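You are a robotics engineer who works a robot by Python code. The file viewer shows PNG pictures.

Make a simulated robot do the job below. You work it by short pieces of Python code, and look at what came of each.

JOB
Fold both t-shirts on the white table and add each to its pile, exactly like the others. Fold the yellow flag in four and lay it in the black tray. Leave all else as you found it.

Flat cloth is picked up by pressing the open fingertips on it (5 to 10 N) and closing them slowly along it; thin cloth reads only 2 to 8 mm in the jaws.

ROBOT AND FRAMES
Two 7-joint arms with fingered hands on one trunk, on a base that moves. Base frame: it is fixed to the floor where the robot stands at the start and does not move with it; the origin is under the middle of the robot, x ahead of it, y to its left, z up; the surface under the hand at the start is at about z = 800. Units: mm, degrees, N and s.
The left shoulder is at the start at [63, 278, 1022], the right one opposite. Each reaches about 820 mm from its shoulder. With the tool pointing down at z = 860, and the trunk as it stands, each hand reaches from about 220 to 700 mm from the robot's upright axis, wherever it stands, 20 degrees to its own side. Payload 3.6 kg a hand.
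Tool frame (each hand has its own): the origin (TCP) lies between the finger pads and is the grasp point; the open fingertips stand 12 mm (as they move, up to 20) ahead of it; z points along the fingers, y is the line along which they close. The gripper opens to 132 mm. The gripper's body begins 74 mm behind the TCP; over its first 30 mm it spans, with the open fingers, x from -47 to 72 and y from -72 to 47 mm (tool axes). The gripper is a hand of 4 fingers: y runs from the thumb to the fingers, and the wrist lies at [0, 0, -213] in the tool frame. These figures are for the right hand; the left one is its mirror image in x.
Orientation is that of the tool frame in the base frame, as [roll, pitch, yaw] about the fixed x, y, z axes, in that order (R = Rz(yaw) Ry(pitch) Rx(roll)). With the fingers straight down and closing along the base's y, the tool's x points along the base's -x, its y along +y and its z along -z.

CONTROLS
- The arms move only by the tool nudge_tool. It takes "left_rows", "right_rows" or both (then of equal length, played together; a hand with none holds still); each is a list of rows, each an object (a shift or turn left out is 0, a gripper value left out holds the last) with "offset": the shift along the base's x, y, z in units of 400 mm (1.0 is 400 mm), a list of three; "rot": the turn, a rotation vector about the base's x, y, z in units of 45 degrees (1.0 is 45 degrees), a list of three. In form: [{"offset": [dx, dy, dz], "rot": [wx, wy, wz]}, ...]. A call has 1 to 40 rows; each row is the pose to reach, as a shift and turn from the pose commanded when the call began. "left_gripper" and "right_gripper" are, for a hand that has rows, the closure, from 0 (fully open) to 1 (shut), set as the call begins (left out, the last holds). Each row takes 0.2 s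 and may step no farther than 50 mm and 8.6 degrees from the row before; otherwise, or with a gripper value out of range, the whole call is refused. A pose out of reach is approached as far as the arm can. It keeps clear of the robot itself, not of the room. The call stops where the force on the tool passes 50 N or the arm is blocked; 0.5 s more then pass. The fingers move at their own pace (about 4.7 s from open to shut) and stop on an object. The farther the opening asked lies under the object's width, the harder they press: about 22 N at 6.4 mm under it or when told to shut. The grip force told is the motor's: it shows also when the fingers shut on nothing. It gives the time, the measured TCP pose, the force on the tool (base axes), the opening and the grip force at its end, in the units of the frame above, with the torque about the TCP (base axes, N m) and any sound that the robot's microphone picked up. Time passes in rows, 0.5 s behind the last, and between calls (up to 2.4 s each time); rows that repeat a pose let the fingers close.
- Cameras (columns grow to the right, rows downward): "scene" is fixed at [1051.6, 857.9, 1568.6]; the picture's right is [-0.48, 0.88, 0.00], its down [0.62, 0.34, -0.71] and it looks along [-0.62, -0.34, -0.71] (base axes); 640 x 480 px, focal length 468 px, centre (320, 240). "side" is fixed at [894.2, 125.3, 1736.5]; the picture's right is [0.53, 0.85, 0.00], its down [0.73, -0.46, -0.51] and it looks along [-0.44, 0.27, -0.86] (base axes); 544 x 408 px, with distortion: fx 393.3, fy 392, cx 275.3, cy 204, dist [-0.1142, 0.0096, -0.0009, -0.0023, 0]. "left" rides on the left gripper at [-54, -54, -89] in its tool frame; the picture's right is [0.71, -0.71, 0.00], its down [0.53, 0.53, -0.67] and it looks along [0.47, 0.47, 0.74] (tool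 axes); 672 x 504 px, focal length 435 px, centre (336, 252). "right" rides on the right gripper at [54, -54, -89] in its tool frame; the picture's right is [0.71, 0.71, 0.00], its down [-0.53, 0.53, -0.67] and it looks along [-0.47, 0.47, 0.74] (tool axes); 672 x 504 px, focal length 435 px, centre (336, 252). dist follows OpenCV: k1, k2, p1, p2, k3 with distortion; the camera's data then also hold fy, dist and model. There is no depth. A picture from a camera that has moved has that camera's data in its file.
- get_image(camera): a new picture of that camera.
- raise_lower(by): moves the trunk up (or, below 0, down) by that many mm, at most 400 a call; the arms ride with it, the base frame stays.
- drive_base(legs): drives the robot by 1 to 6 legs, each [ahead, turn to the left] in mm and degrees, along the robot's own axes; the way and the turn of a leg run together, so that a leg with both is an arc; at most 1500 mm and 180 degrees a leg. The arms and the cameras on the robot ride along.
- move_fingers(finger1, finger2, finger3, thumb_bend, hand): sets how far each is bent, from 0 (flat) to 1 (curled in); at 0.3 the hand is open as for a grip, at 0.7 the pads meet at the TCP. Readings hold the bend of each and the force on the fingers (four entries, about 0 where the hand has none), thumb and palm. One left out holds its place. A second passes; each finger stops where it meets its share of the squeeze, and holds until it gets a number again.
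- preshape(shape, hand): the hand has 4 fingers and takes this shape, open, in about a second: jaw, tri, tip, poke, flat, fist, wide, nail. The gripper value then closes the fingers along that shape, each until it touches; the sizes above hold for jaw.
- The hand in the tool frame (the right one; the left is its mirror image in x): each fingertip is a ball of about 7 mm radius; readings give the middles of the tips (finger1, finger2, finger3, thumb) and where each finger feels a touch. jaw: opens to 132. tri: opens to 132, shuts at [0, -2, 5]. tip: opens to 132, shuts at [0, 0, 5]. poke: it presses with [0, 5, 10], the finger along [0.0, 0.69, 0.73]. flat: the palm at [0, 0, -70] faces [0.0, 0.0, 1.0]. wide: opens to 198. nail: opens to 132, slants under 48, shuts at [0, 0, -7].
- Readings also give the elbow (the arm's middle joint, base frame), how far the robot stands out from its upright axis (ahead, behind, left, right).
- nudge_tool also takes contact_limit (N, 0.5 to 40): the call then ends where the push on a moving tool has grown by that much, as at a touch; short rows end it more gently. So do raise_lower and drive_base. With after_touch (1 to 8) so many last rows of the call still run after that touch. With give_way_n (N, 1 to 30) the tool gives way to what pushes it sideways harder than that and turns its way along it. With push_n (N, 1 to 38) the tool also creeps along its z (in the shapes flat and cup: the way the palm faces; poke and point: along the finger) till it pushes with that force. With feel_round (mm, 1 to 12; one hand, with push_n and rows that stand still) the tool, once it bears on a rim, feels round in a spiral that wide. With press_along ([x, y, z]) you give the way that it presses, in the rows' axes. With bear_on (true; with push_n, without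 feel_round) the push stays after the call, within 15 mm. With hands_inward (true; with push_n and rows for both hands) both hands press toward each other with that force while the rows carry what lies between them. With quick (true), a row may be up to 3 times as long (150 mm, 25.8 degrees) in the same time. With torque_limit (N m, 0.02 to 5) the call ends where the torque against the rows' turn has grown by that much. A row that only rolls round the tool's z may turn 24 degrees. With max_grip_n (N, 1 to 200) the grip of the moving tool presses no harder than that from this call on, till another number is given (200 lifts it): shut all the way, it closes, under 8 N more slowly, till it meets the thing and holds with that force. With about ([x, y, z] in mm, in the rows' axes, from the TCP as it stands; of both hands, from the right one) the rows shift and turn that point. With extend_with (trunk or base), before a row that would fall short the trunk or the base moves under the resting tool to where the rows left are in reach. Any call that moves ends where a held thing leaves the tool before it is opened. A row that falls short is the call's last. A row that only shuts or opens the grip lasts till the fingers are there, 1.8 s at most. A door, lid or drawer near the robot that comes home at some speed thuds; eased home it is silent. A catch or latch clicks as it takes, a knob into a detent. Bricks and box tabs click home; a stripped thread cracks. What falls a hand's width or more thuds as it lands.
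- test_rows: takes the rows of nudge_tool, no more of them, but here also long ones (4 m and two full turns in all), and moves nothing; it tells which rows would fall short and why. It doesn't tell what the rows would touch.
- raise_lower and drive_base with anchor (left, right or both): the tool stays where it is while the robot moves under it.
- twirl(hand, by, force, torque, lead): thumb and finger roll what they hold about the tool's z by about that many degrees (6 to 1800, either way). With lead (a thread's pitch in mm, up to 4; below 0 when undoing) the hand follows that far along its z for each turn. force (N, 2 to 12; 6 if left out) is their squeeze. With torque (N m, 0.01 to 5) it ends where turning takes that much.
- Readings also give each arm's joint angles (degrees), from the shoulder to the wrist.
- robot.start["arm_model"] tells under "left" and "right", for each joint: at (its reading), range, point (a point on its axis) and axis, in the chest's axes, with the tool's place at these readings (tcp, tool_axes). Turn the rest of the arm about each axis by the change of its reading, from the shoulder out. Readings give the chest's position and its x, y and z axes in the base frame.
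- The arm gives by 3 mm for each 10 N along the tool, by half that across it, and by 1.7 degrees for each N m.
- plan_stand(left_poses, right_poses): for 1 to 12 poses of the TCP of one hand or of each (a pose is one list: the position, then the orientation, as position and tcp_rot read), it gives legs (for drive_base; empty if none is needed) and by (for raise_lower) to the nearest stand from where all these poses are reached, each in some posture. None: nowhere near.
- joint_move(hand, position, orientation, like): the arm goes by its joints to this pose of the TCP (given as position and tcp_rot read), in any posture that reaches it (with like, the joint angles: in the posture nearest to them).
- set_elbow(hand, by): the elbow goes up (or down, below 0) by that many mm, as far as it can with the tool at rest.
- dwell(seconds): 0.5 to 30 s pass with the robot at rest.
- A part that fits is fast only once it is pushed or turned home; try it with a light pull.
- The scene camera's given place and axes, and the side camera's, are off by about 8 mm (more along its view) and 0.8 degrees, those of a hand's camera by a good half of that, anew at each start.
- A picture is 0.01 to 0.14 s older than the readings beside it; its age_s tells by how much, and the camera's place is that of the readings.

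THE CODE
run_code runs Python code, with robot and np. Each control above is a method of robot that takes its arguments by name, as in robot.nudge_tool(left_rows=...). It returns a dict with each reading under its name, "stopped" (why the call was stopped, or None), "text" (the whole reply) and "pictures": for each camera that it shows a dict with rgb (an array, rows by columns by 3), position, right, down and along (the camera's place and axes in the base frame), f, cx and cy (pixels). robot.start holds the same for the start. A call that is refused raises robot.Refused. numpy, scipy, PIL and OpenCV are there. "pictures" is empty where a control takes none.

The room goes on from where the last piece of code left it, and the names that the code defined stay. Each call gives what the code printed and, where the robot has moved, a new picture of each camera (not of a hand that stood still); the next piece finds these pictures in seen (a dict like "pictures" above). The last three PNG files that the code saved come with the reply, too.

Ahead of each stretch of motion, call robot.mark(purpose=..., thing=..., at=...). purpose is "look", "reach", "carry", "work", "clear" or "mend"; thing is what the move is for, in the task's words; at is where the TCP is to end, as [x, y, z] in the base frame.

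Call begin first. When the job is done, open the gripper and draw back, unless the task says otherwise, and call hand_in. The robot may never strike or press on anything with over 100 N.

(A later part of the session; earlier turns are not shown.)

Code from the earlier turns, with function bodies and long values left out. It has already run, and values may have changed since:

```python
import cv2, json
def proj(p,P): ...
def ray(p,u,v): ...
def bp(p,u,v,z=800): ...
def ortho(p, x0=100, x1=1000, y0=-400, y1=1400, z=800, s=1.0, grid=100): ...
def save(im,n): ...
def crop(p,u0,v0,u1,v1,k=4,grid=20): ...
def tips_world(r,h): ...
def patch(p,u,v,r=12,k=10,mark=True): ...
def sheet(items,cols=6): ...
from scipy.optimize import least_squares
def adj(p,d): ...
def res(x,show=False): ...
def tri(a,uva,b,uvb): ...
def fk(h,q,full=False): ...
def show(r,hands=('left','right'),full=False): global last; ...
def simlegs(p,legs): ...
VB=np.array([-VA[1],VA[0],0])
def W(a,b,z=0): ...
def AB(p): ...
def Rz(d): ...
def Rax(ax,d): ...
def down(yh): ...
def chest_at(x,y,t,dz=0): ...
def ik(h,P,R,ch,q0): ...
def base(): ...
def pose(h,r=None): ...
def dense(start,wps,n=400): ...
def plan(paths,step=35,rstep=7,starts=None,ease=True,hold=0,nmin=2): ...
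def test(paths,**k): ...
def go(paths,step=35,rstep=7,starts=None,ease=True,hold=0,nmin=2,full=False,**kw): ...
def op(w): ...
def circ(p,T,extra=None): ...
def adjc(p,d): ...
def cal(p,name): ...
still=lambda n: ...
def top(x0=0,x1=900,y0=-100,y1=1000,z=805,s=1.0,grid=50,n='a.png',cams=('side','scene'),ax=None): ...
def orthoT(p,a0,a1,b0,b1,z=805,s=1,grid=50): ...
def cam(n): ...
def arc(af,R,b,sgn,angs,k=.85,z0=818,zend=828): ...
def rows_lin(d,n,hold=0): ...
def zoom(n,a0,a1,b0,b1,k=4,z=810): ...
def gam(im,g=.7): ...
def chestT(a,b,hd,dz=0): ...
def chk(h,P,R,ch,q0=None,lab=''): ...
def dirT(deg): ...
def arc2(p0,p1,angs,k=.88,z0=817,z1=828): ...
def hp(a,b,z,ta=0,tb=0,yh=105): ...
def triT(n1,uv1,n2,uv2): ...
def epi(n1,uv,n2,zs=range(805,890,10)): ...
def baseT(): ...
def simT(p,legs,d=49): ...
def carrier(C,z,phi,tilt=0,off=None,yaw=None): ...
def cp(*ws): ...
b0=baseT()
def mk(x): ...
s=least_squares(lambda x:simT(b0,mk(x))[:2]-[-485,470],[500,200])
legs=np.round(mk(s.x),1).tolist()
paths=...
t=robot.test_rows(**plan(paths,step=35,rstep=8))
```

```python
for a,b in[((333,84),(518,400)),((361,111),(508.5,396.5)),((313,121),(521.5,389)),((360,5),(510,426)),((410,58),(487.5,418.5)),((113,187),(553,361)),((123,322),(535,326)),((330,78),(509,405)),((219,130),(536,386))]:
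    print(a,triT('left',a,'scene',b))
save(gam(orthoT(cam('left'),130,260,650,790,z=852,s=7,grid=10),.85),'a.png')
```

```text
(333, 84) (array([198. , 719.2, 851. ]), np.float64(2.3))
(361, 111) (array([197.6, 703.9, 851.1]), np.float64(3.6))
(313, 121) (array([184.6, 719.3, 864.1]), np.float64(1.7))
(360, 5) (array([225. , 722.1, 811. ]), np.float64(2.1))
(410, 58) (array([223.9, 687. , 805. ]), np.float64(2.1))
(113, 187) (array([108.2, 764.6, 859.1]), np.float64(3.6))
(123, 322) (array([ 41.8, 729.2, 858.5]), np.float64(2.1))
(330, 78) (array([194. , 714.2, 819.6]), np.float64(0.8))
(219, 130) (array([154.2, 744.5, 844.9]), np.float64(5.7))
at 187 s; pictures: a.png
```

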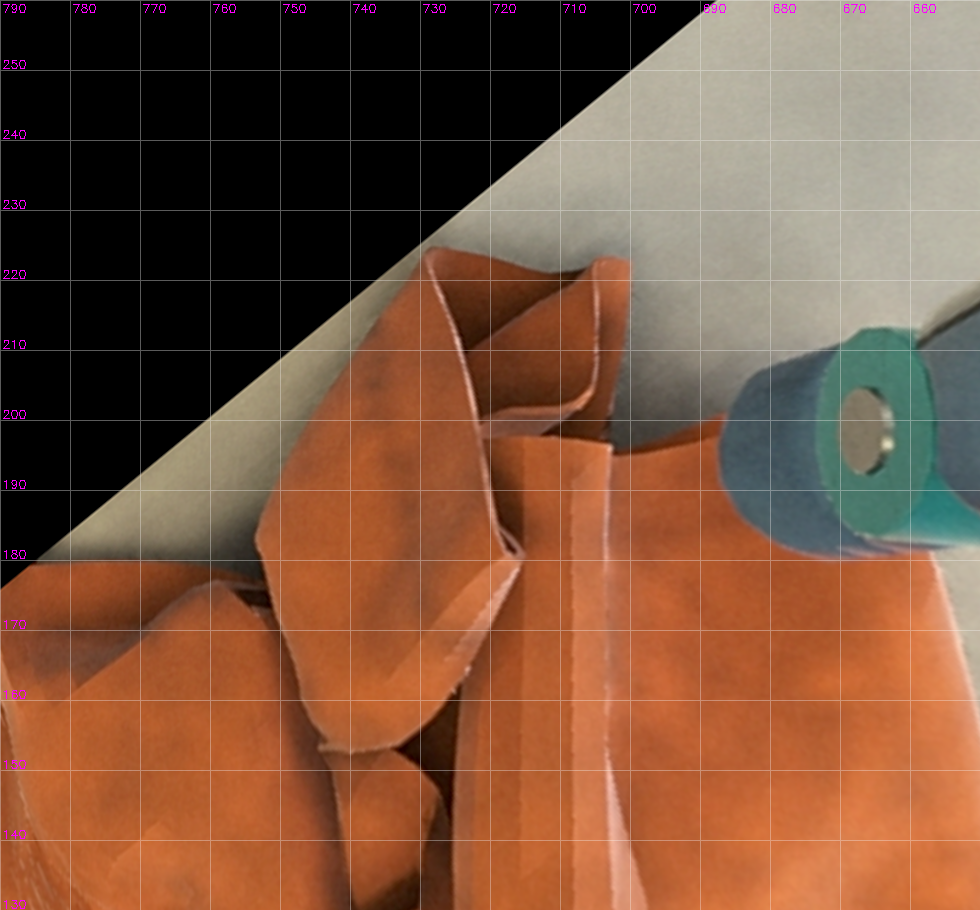

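```python
robot.mark(purpose='reach',thing='orange t-shirt',at=W(187,691,850).round().tolist())
paths={'left':[hp(186,680,905,0,0,120),hp(187,676,872,0,4,92),hp(187,690,865,0,4,90)]}
t=robot.test_rows(**plan(paths,step=14,rstep=8));print(t['text'])
if t['text'].startswith('every'):
    r=go(paths,step=14,rstep=8,left_gripper=op(36))
    r=go({'left':[hp(187,690,838,0,4,90)]},step=5,contact_limit=2.5,full=True)
    save(gam(crop(cam('scene'),445,330,600,440,8),.8),'a.png')
```

```text
every row is in reach
left fingertips at the last pose, as now bent (base frame): [[667.0, 960.0, 867.0], [569.0, 981.0, 860.0], [482.0, 944.0, 875.0], [574.0, 923.0, 860.0]]
t 190.2 stopped None base [-77.1, 715.7, -10.3] chest [-62.8, 713.4, 1090.0]
  left [572.1, 951.5, 864.9] [179.9, -4.0, -175.4] F [-0.8, -1.0, 0.3] w 37.2 gf 0.1
  >> ["left joints allow a turn about the tool's z of: [110.0, -230.0]"]
t 192.1 stopped None base [-77.1, 715.7, -10.3] chest [-62.9, 713.5, 1090.0]
  left [571.3, 951.7, 837.9] [179.9, -4.1, -174.7] F [-0.2, -0.2, 0.4] w 37.2 gf 0.0
    tips [[-93.4, 0.2, -6.0], [-1.0, 24.9, 5.3], [95.8, 0.3, -10.3], [-0.2, -24.2, 4.8]] bend [0.08, 0.59, 0.05, 0.59] ff [0.0, 0.0, 0.0, 0.0, 0.0, 0.1] 
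    q [82.0, 48.5, -81.8, 52.7, -80.5, 83.5, -55.0] elbow [325.0, 1070.1, 1097.9]
  >> ["left joints allow a turn about the tool's z of: [110.0, -230.0]"]
at 192 s; pictures: scene, left, side, a.png
```

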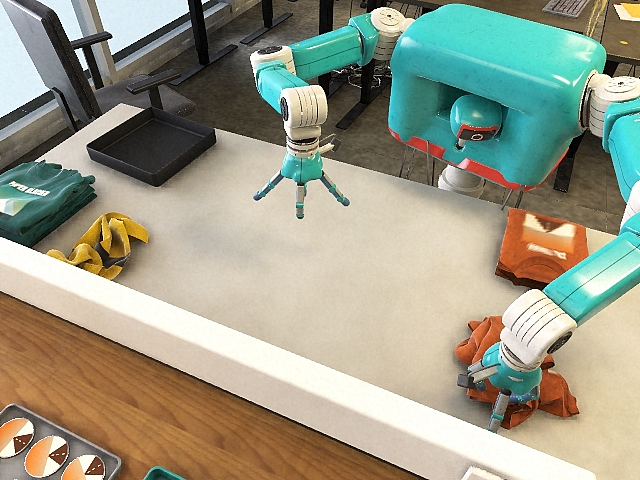

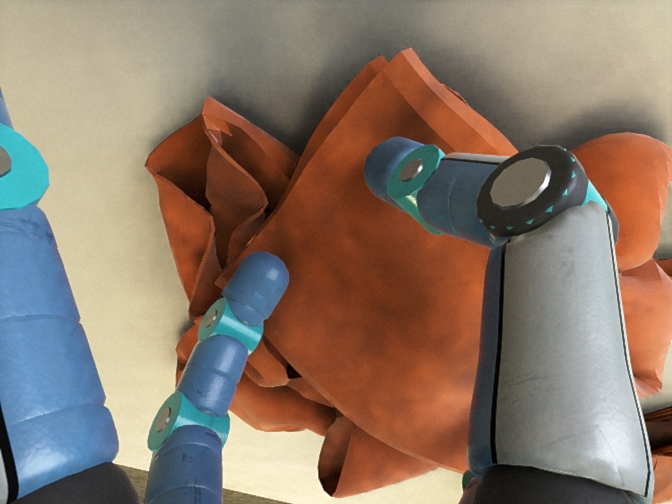

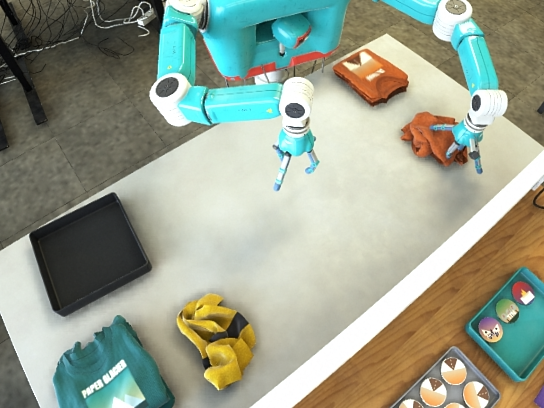

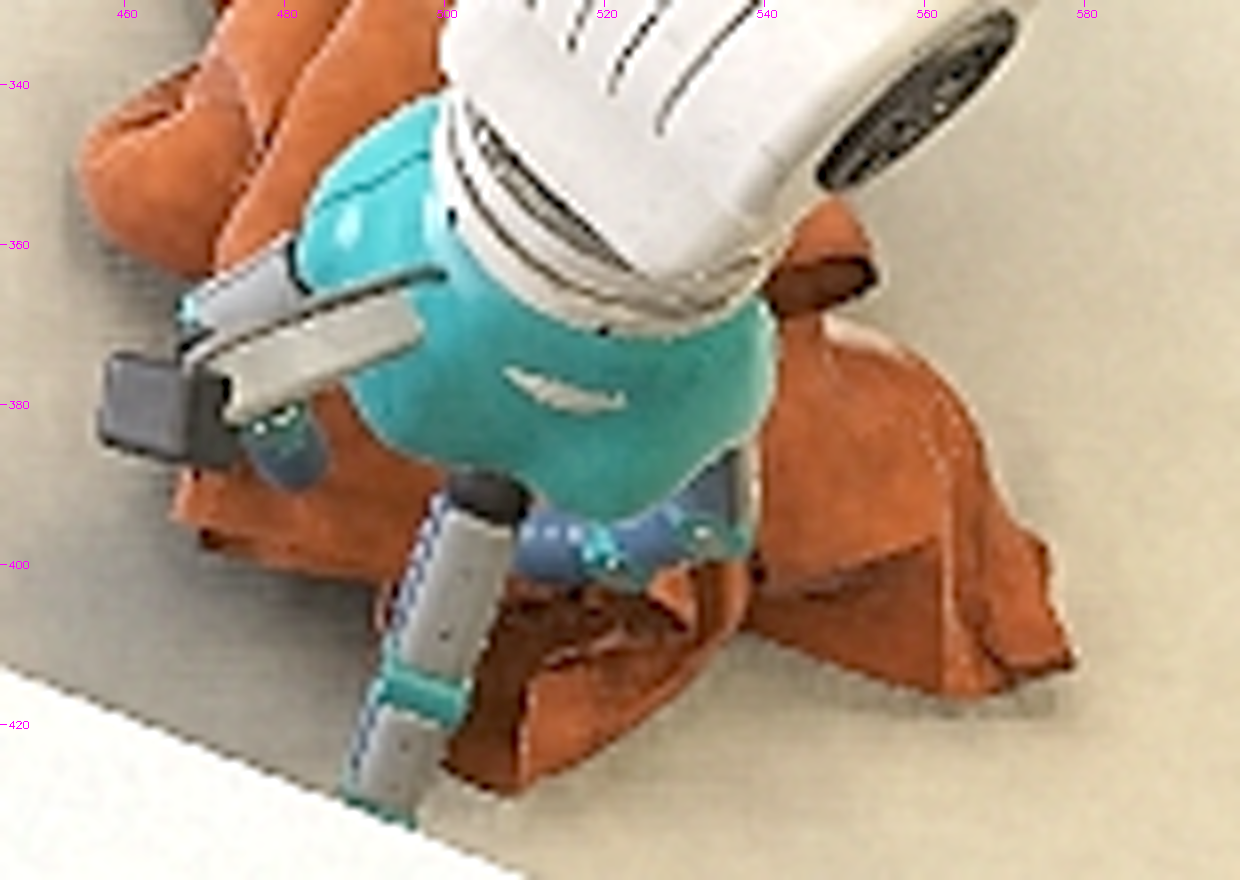

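```python
robot.mark(purpose='work',thing='orange t-shirt',at=W(187,695,830).round().tolist())
r=go({'left':[hp(187,690,828,0,4,90)]},step=5,contact_limit=2.5)
r=show(robot.nudge_tool(left_rows=rows_lin(8*VB,7,4),left_gripper=1),hands=['left'],full=True)
```

```text
t 193.0 stopped None base [-77.1, 715.7, -10.3] chest [-62.9, 713.6, 1090.0]
  left [572.8, 952.6, 829.1] [-179.7, -4.0, -174.7] F [-0.1, 0.2, 0.8] w 37.2 gf 0.1
  >> ["left joints allow a turn about the tool's z of: [110.0, -230.0]"]
t 195.7 stopped None base [-77.1, 715.7, -10.3] chest [-63.0, 713.5, 1090.0]
  left [571.9, 960.2, 828.2] [-179.7, -4.0, -174.7] F [-0.2, -0.2, 0.6] w 0.0 gf 22.1
    tips [[-81.8, -0.3, 1.1], [-0.2, 10.8, 8.5], [90.4, -0.1, -4.0], [0.4, 1.9, 4.2]] bend [0.18, 0.65, 0.13, 0.7] ff [0.1, 0.0, 0.0, 0.1, 0.1, 0.1] 
    q [80.7, 49.1, -81.7, 52.5, -80.5, 82.3, -56.1] elbow [322.9, 1075.2, 1093.0]
at 196 s; pictures: scene, left, side
```

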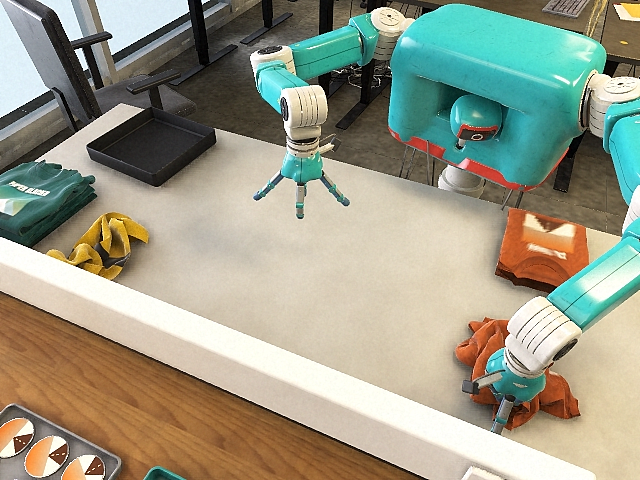

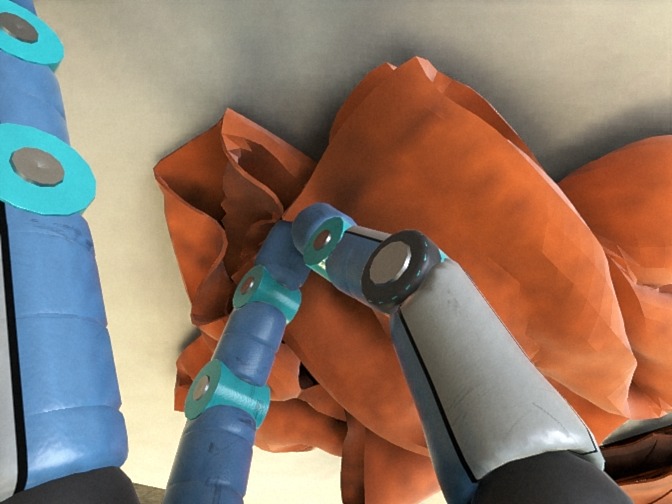

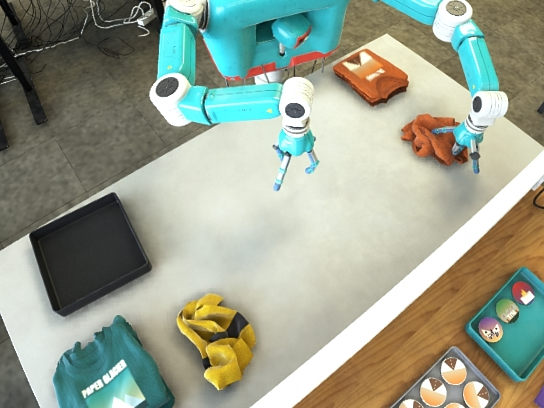

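```python
robot.mark(purpose='mend',thing='orange t-shirt',at=W(188,715,872).round().tolist())
paths={'left':[hp(187,700,850,-5,4,90),hp(188,712,875,-25,3,90)]}
r=go(paths,step=8,rstep=5,left_gripper=op(36),full=True)
save(gam(crop(cam('scene'),445,330,600,440,8),.8),'a.png');save(gam(cv2.resize(cam('left')['rgb'],None,fx=2,fy=2,interpolation=cv2.INTER_CUBIC),.85),'b.png')
```

```text
t 197.9 stopped None base [-77.0, 715.7, -10.3] chest [-63.1, 713.6, 1090.0]
  left [570.6, 974.2, 875.5] [-155.0, -2.3, -176.2] F [-0.8, 0.6, -1.2] w 37.8 gf 0.1
    tips [[-94.4, -0.5, -6.7], [-0.3, 25.2, 4.9], [96.0, 0.4, -10.3], [-0.2, -24.6, 5.6]] bend [0.07, 0.59, 0.06, 0.59] ff [0.1, 0.0, 0.0, 0.0, 0.0, 0.0] 
    q [73.5, 61.1, -68.5, 57.4, -64.9, 77.4, -68.2] elbow [293.0, 1141.9, 1092.8]
  >> ["left joints allow a turn about the tool's z of: [100.0, -250.0]"]
at 198 s; pictures: scene, left, side, a.png, b.png
```

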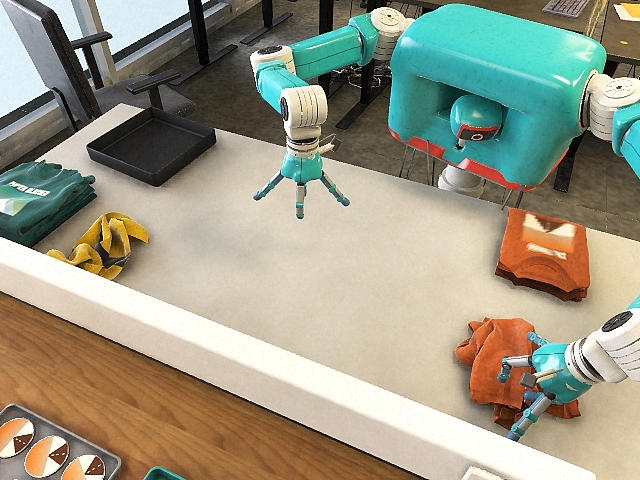

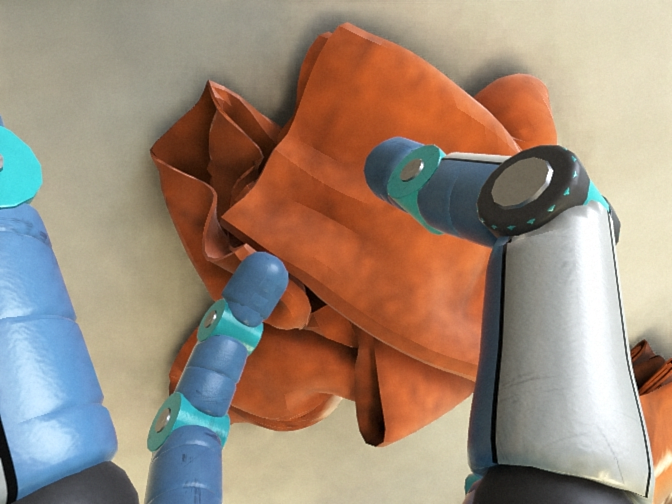

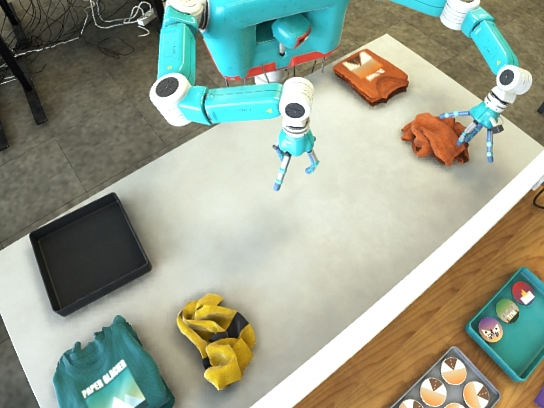

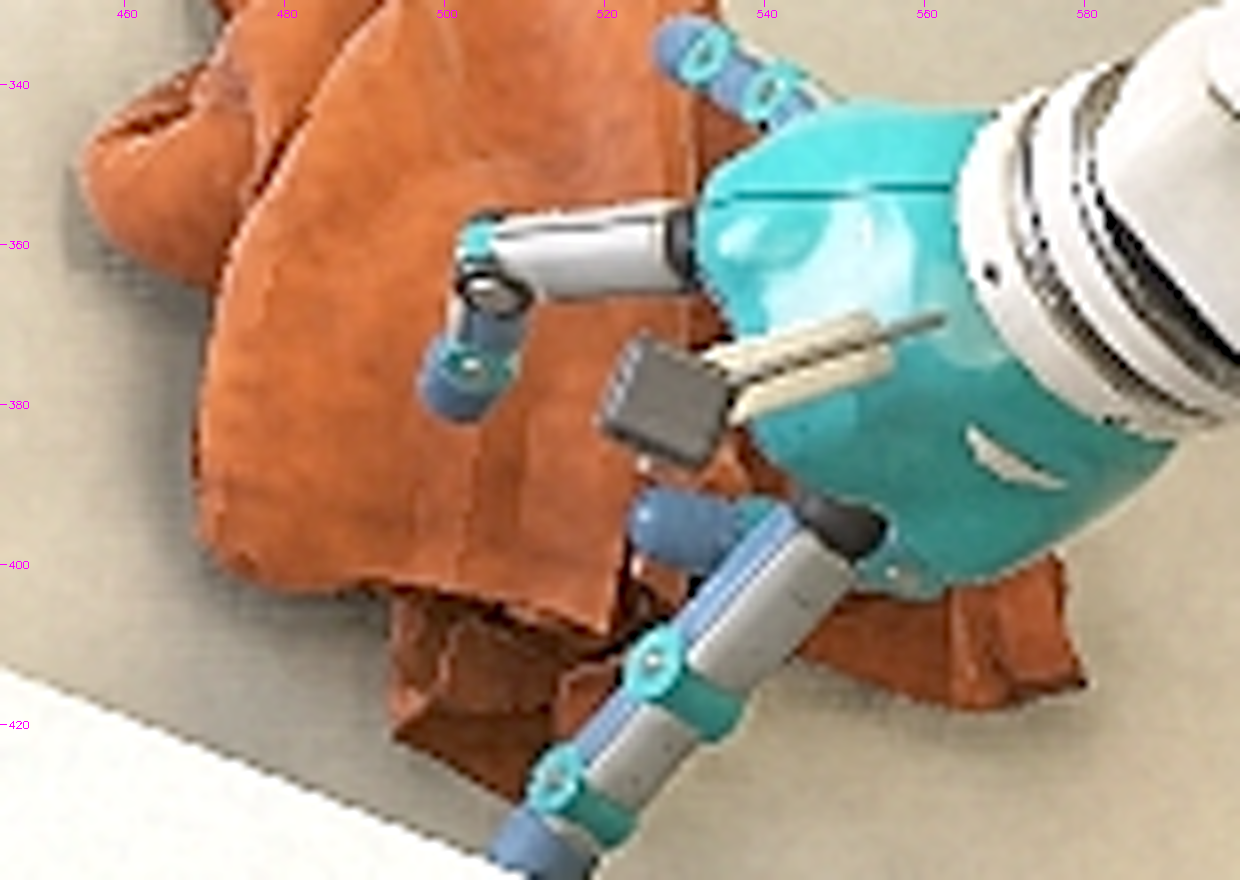

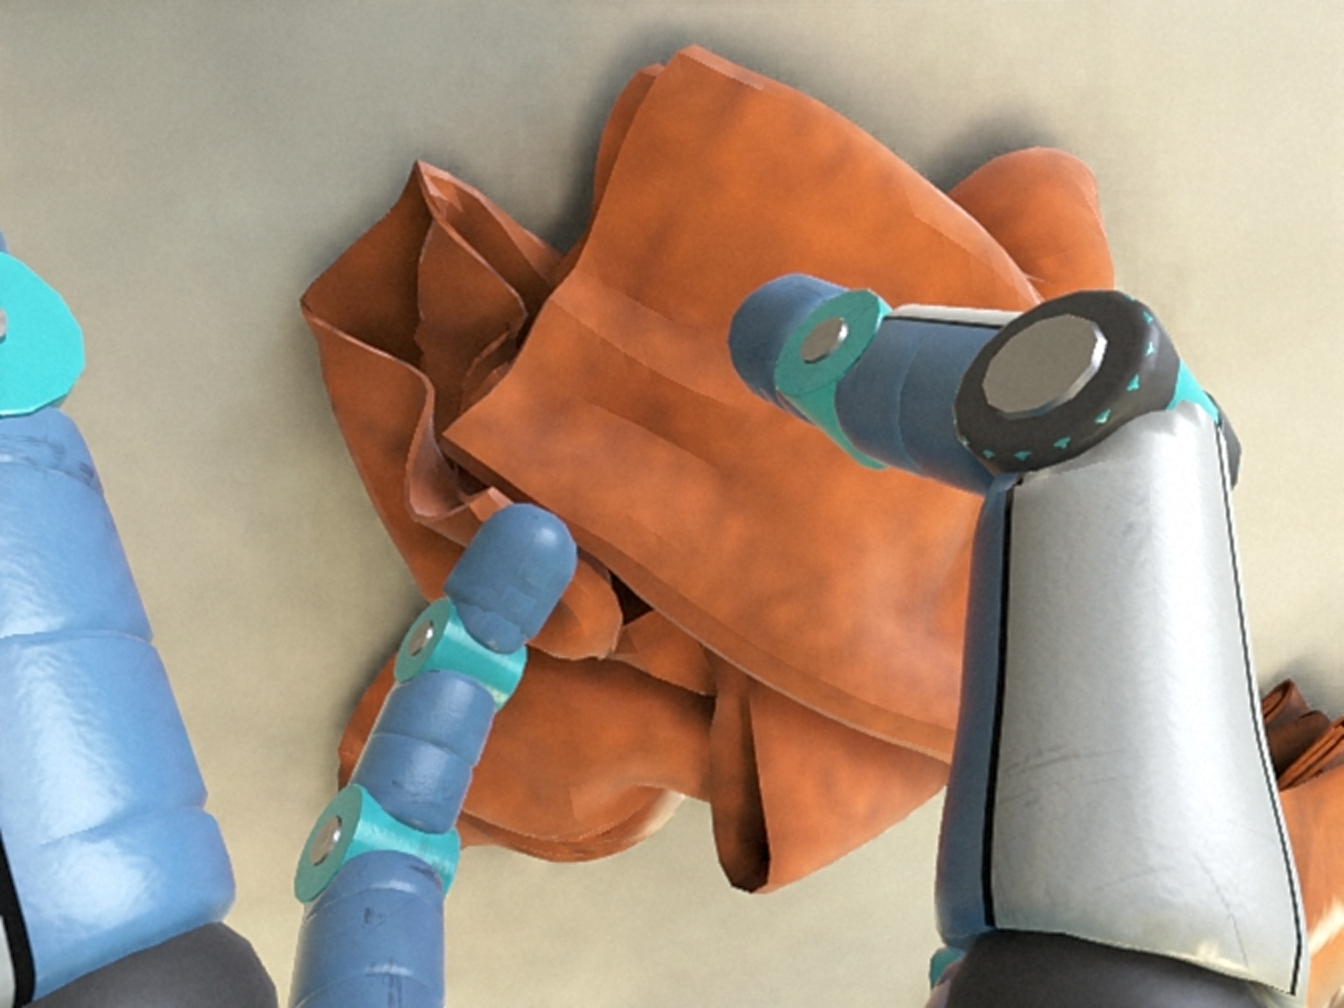

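```python
for a,b in[((222,218),(521,409)),((347,23),(469,396)),((280,147),(496,403)),((376,446),(555,360))]:
    print(a,triT('left',a,'scene',b))
print(np.c_[[AB(t) for t in tips_world(last,'left')],tips_world(last,'left')[:,2]].round())
save(gam(orthoT(cam('left'),130,260,650,790,z=845,s=7,grid=10),.85),'a.png')
```

```text
(222, 218) (array([198.6, 732. , 828.2]), np.float64(0.4))
(347, 23) (array([199.1, 651.2, 807.8]), np.float64(0.5))
(280, 147) (array([187.2, 699.6, 797.3]), np.float64(4.0))
(376, 446) (array([110.1, 765.2, 868. ]), np.float64(1.4))
[[282. 713. 878.]
 [188. 733. 860.]
 [ 92. 719. 889.]
 [188. 688. 881.]]
at 198 s; pictures: a.png
```

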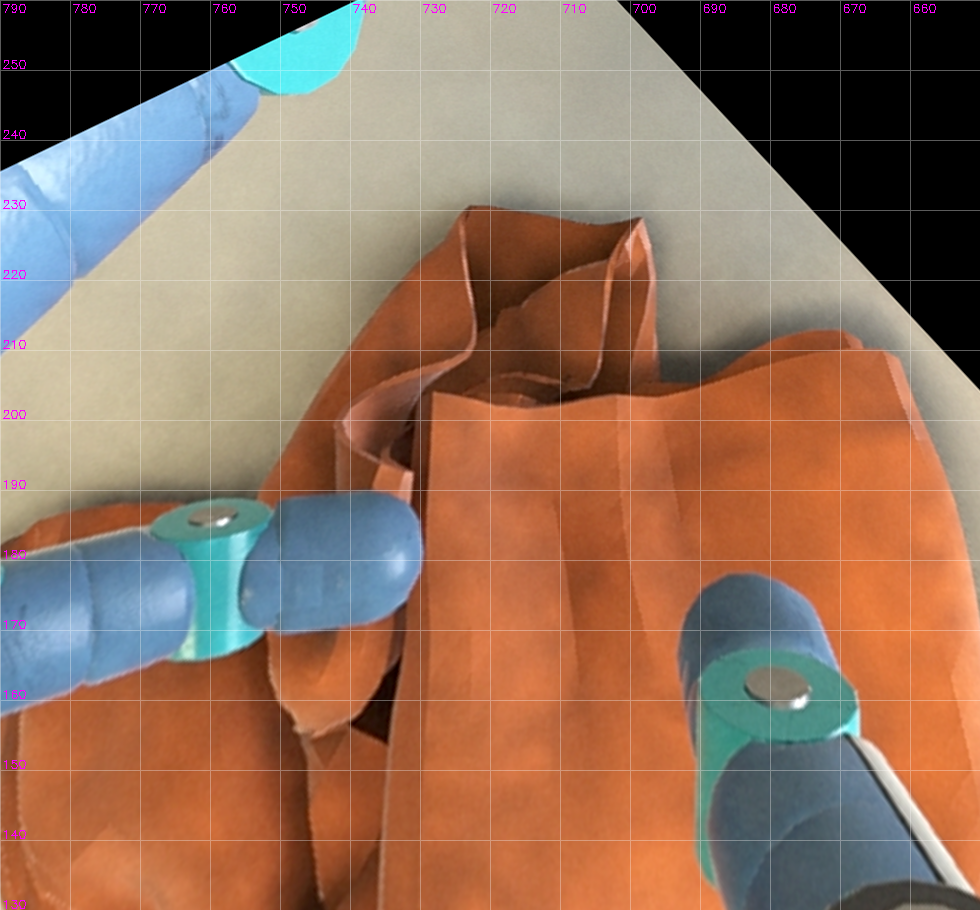

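```python
paths={'left':[hp(187,722,866,-33,3,90),hp(187,722,843,-35,3,90),hp(187,706,841,-35,3,90),hp(187,688,843,-35,3,90)]}
t=robot.test_rows(**plan(paths,step=8,rstep=5));print(t['text'])
if t['text'].startswith('every'):
    r=go(paths,step=8,rstep=5,left_gripper=op(50),full=True)
    save(gam(crop(cam('scene'),445,330,600,440,8),.8),'a.png');save(gam(cv2.resize(cam('left')['rgb'],None,fx=2,fy=2,interpolation=cv2.INTER_CUBIC),.85),'b.png')
```

```text
every row is in reach
left fingertips at the last pose, as now bent (base frame): [[666.0, 959.0, 844.0], [570.0, 967.0, 824.0], [476.0, 949.0, 854.0], [574.0, 926.0, 853.0]]
t 200.2 stopped None base [-77.1, 715.7, -10.3] chest [-63.1, 713.6, 1090.5]
  left [572.3, 950.1, 842.3] [-145.2, -2.5, -176.7] F [-0.8, 0.8, -1.0] w 49.2 gf 0.0
    tips [[-94.4, -0.5, -6.7], [0.2, 31.8, 6.2], [95.8, 0.1, -10.3], [0.4, -32.8, 4.8]] bend [0.07, 0.55, 0.06, 0.55] ff [0.0, 0.0, 0.0, 0.0, 0.1, 0.0] 
    q [68.1, 58.0, -66.6, 53.7, -57.0, 72.2, -75.2] elbow [293.0, 1137.1, 1063.0]
  >> ["left joints allow a turn about the tool's z of: [100.0, -260.0]"]
at 200 s; pictures: scene, left, side, a.png, b.png
```

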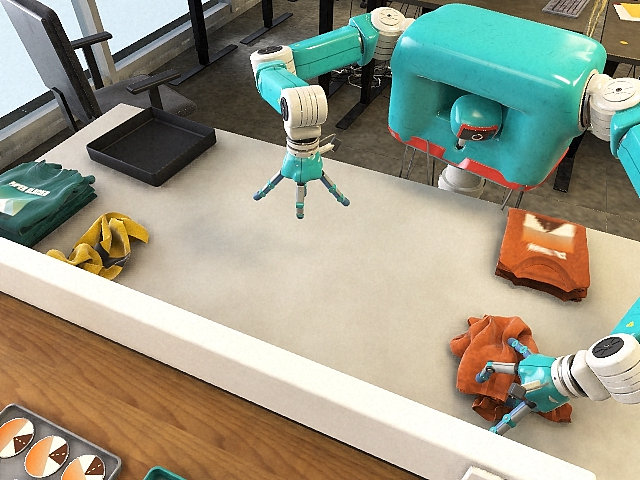

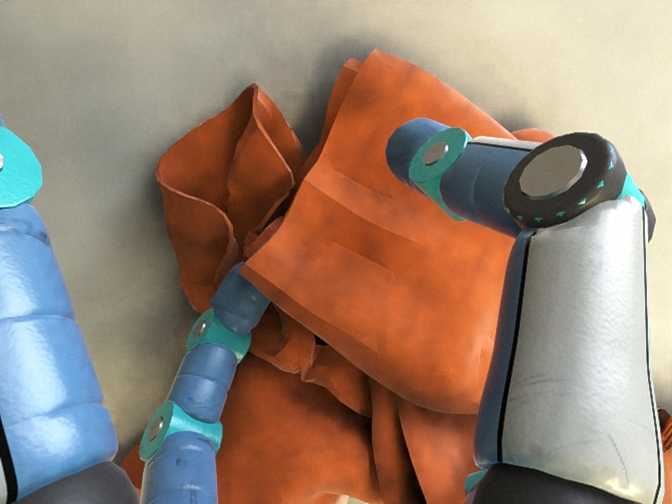

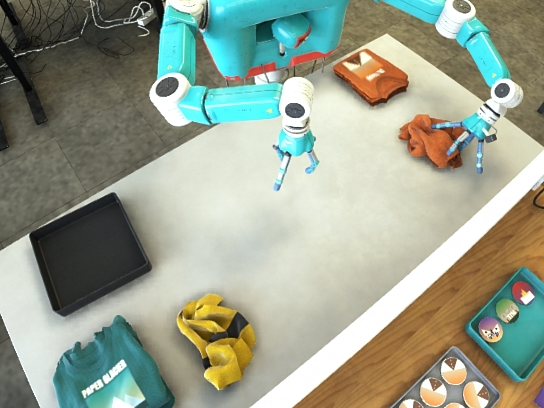

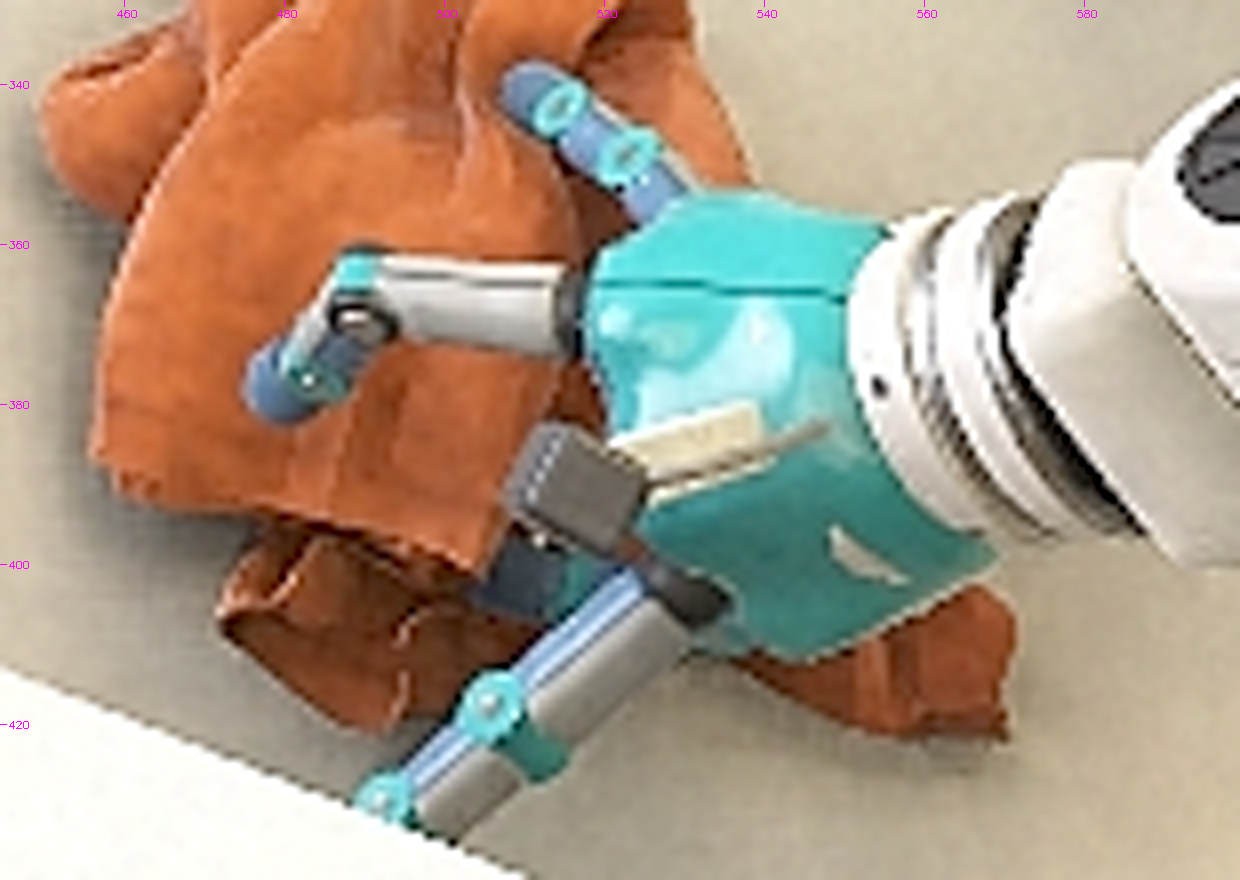

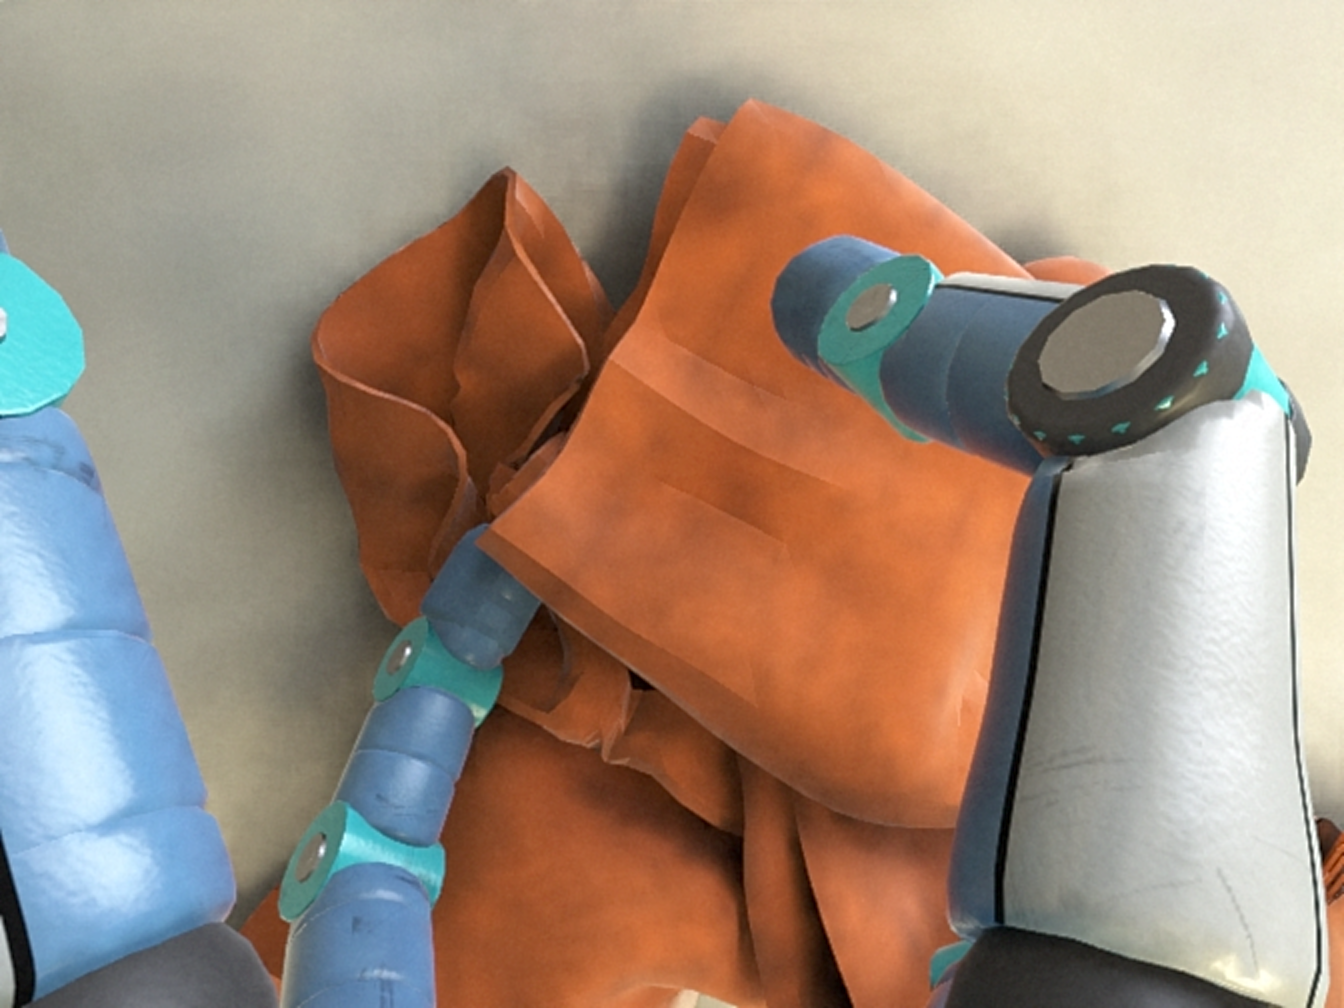

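```python
r=go({'left':[hp(185,686,850,-35,3,90)]},step=1.6,ease=False,hold=7,left_gripper=1,full=True)
save(gam(cam('left')['rgb']),'b.png')
if r['left_gripper_force']>15:
    robot.mark(purpose='work',thing='orange t-shirt',at=W(150,670,930).round().tolist())
    r=go({'left':[hp(178,686,885,-30,0,90),hp(160,680,930,-22,-3,95)]},step=18,full=True)
```

```text
t 203.4 stopped None base [-77.1, 715.7, -10.3] chest [-63.0, 713.6, 1090.5]
  left [570.0, 947.4, 850.4] [-145.1, -2.5, -176.7] F [-0.9, 0.4, -1.3] w 0.0 gf 22.4
    tips [[-90.7, -0.9, -4.1], [-0.3, 6.2, 9.0], [90.9, -0.5, -6.1], [-0.7, -7.5, 8.1]] bend [0.12, 0.66, 0.11, 0.7] ff [0.0, 0.0, 0.0, 0.1, 0.1, 0.0] 
    q [68.5, 58.9, -66.5, 55.7, -57.1, 72.1, -73.8] elbow [291.9, 1139.9, 1068.1]
  >> ["left joints allow a turn about the tool's z of: [100.0, -270.0]"]
t 205.2 stopped None base [-77.0, 715.7, -10.3] chest [-63.1, 713.5, 1090.4]
  left [545.5, 939.7, 930.4] [-157.6, 0.6, -169.1] F [-0.8, 0.5, -0.6] w 0.0 gf 21.9
    tips [[-83.6, -0.2, -0.2], [-0.3, 6.2, 9.0], [75.7, 0.3, 3.3], [-0.7, -7.5, 8.1]] bend [0.18, 0.66, 0.27, 0.7] ff [0.0, 0.0, 0.0, 0.0, 0.1, 0.1] 
    q [79.6, 68.8, -71.5, 77.7, -68.9, 72.1, -45.9] elbow [276.9, 1164.9, 1133.1]
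  >> ["left joints allow a turn about the tool's z of: [120.0, -250.0]"]
at 205 s; pictures: scene, left, side, b.png
```

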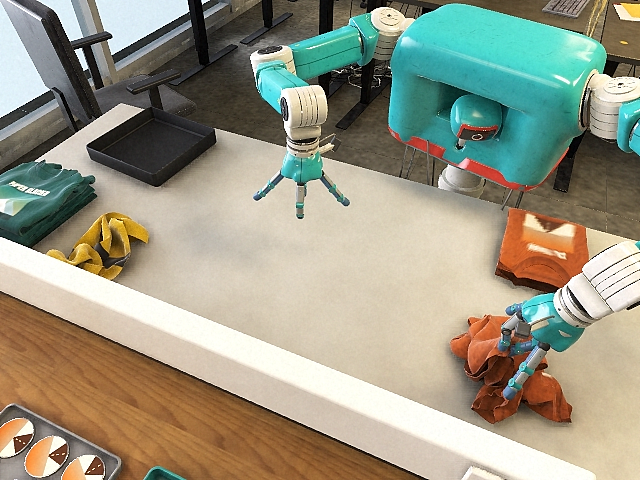

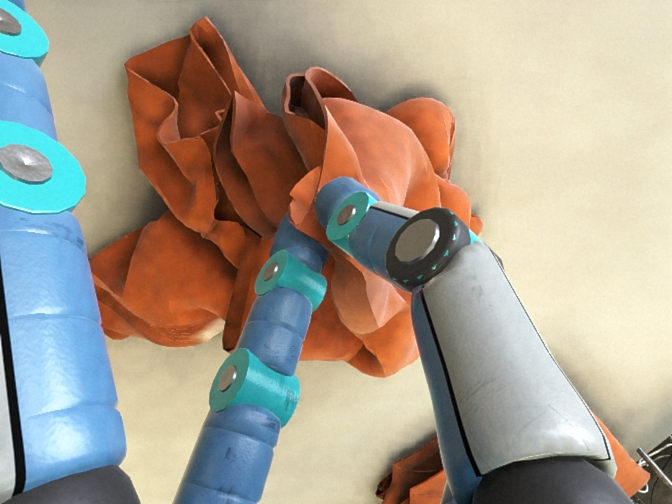

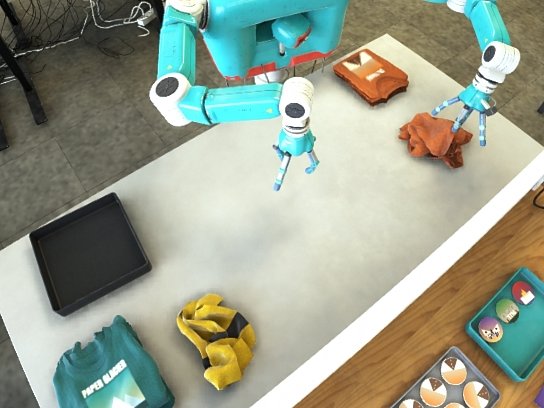

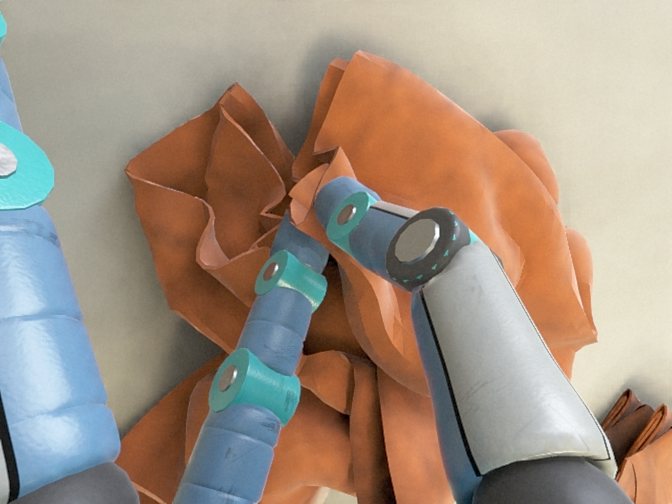

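```python
paths={'left':[hp(130,660,1050,-12,-15,115),hp(90,600,1230,-5,-40,150),hp(40,470,1390,0,-62,175)]}
t=robot.test_rows(**plan(paths,step=35,rstep=7));print(t['text'])
if t['text'].startswith('every'):
    robot.mark(purpose='work',thing='orange t-shirt',at=W(40,470,1390).round().tolist())
    r=go(paths,step=35,rstep=7,full=True)
```

```text
every row is in reach
left fingertips at the last pose, as now bent (base frame): [[441.0, 803.0, 1396.0], [451.0, 720.0, 1380.0], [453.0, 645.0, 1382.0], [456.0, 720.0, 1392.0]]
t 209.5 stopped None base [-77.1, 715.7, -10.3] chest [-62.9, 713.3, 1090.6]
  left [445.6, 718.8, 1389.8] [-118.0, 4.6, -87.3] F [-5.0, 3.4, 2.5] w 0.0 gf 21.8
    tips [[-83.6, -0.2, -0.2], [-0.3, 6.2, 9.0], [75.7, 0.3, 3.3], [-0.7, -7.5, 8.1]] bend [0.18, 0.66, 0.27, 0.7] ff [0.1, 0.0, 0.0, 0.0, 0.1, 0.0] 
    q [140.0, 39.7, -75.3, 73.5, -107.1, 100.6, 65.9] elbow [218.0, 959.9, 1365.0]
  >> ["left joints allow a turn about the tool's z of: [240.0, -110.0]"]
at 210 s; pictures: scene, left, side
```

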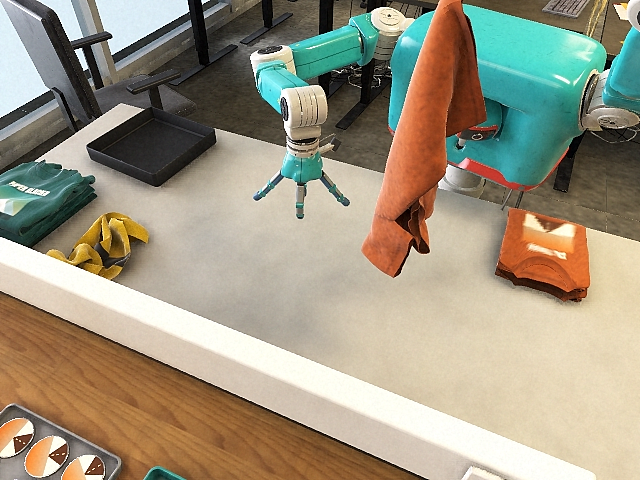

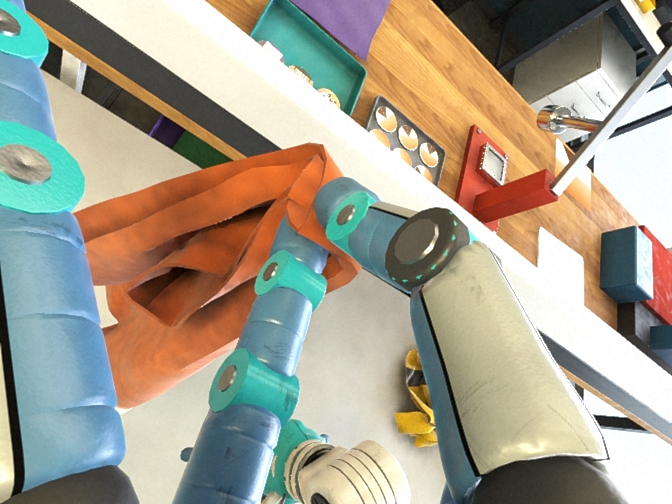

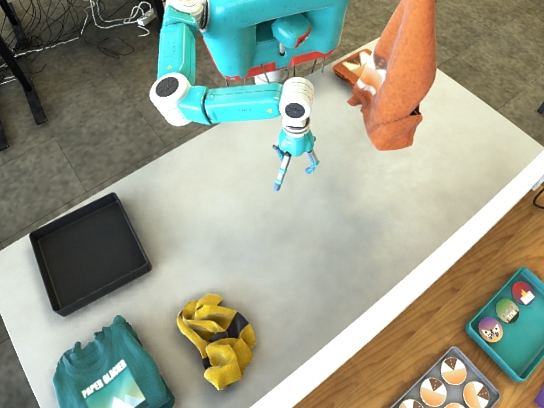

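```python
save(np.hstack([gam(crop(cam('scene'),340,0,510,290,3),.8),gam(crop(cam('side'),320,0,460,174,5),.8)]),'a.png')
save(gam(crop(cam('left'),60,120,400,420,4,grid=20),.8),'b.png')
for l in epi('left',(172,326),'scene',range(1000,1200,25)):print(l)
for l in epi('left',(130,295),'scene',range(1000,1200,25)):print(l)
print(triT('scene',(394,277),'side',(380,150)),triT('scene',(421,254),'side',(412,146)))
```

```text
(1000, [65.5, 413.0], [375.0, 227.5])
(1025, [61.7, 418.2], [380.0, 216.5])
(1050, [57.9, 423.4], [385.3, 205.1])
(1075, [54.1, 428.6], [390.7, 193.1])
(1100, [50.3, 433.8], [396.4, 180.7])
(1125, [46.5, 439.0], [402.4, 167.7])
(1150, [42.7, 444.2], [408.6, 154.0])
(1175, [38.9, 449.4], [415.1, 139.8])
(1000, [77.0, 464.6], [401.3, 240.4])
(1025, [72.6, 467.1], [405.6, 228.7])
(1050, [68.2, 469.6], [410.0, 216.5])
(1075, [63.8, 472.2], [414.6, 203.9])
(1100, [59.4, 474.7], [419.5, 190.7])
(1125, [55.0, 477.2], [424.5, 176.9])
(1150, [50.6, 479.7], [429.7, 162.5])
(1175, [46.3, 482.2], [435.2, 147.5])
(array([ 76.6, 464.3, 901.9]), np.float64(1.2)) (array([130.6, 492.5, 998.2]), np.float64(60.3))
at 214 s; pictures: a.png, b.png
```

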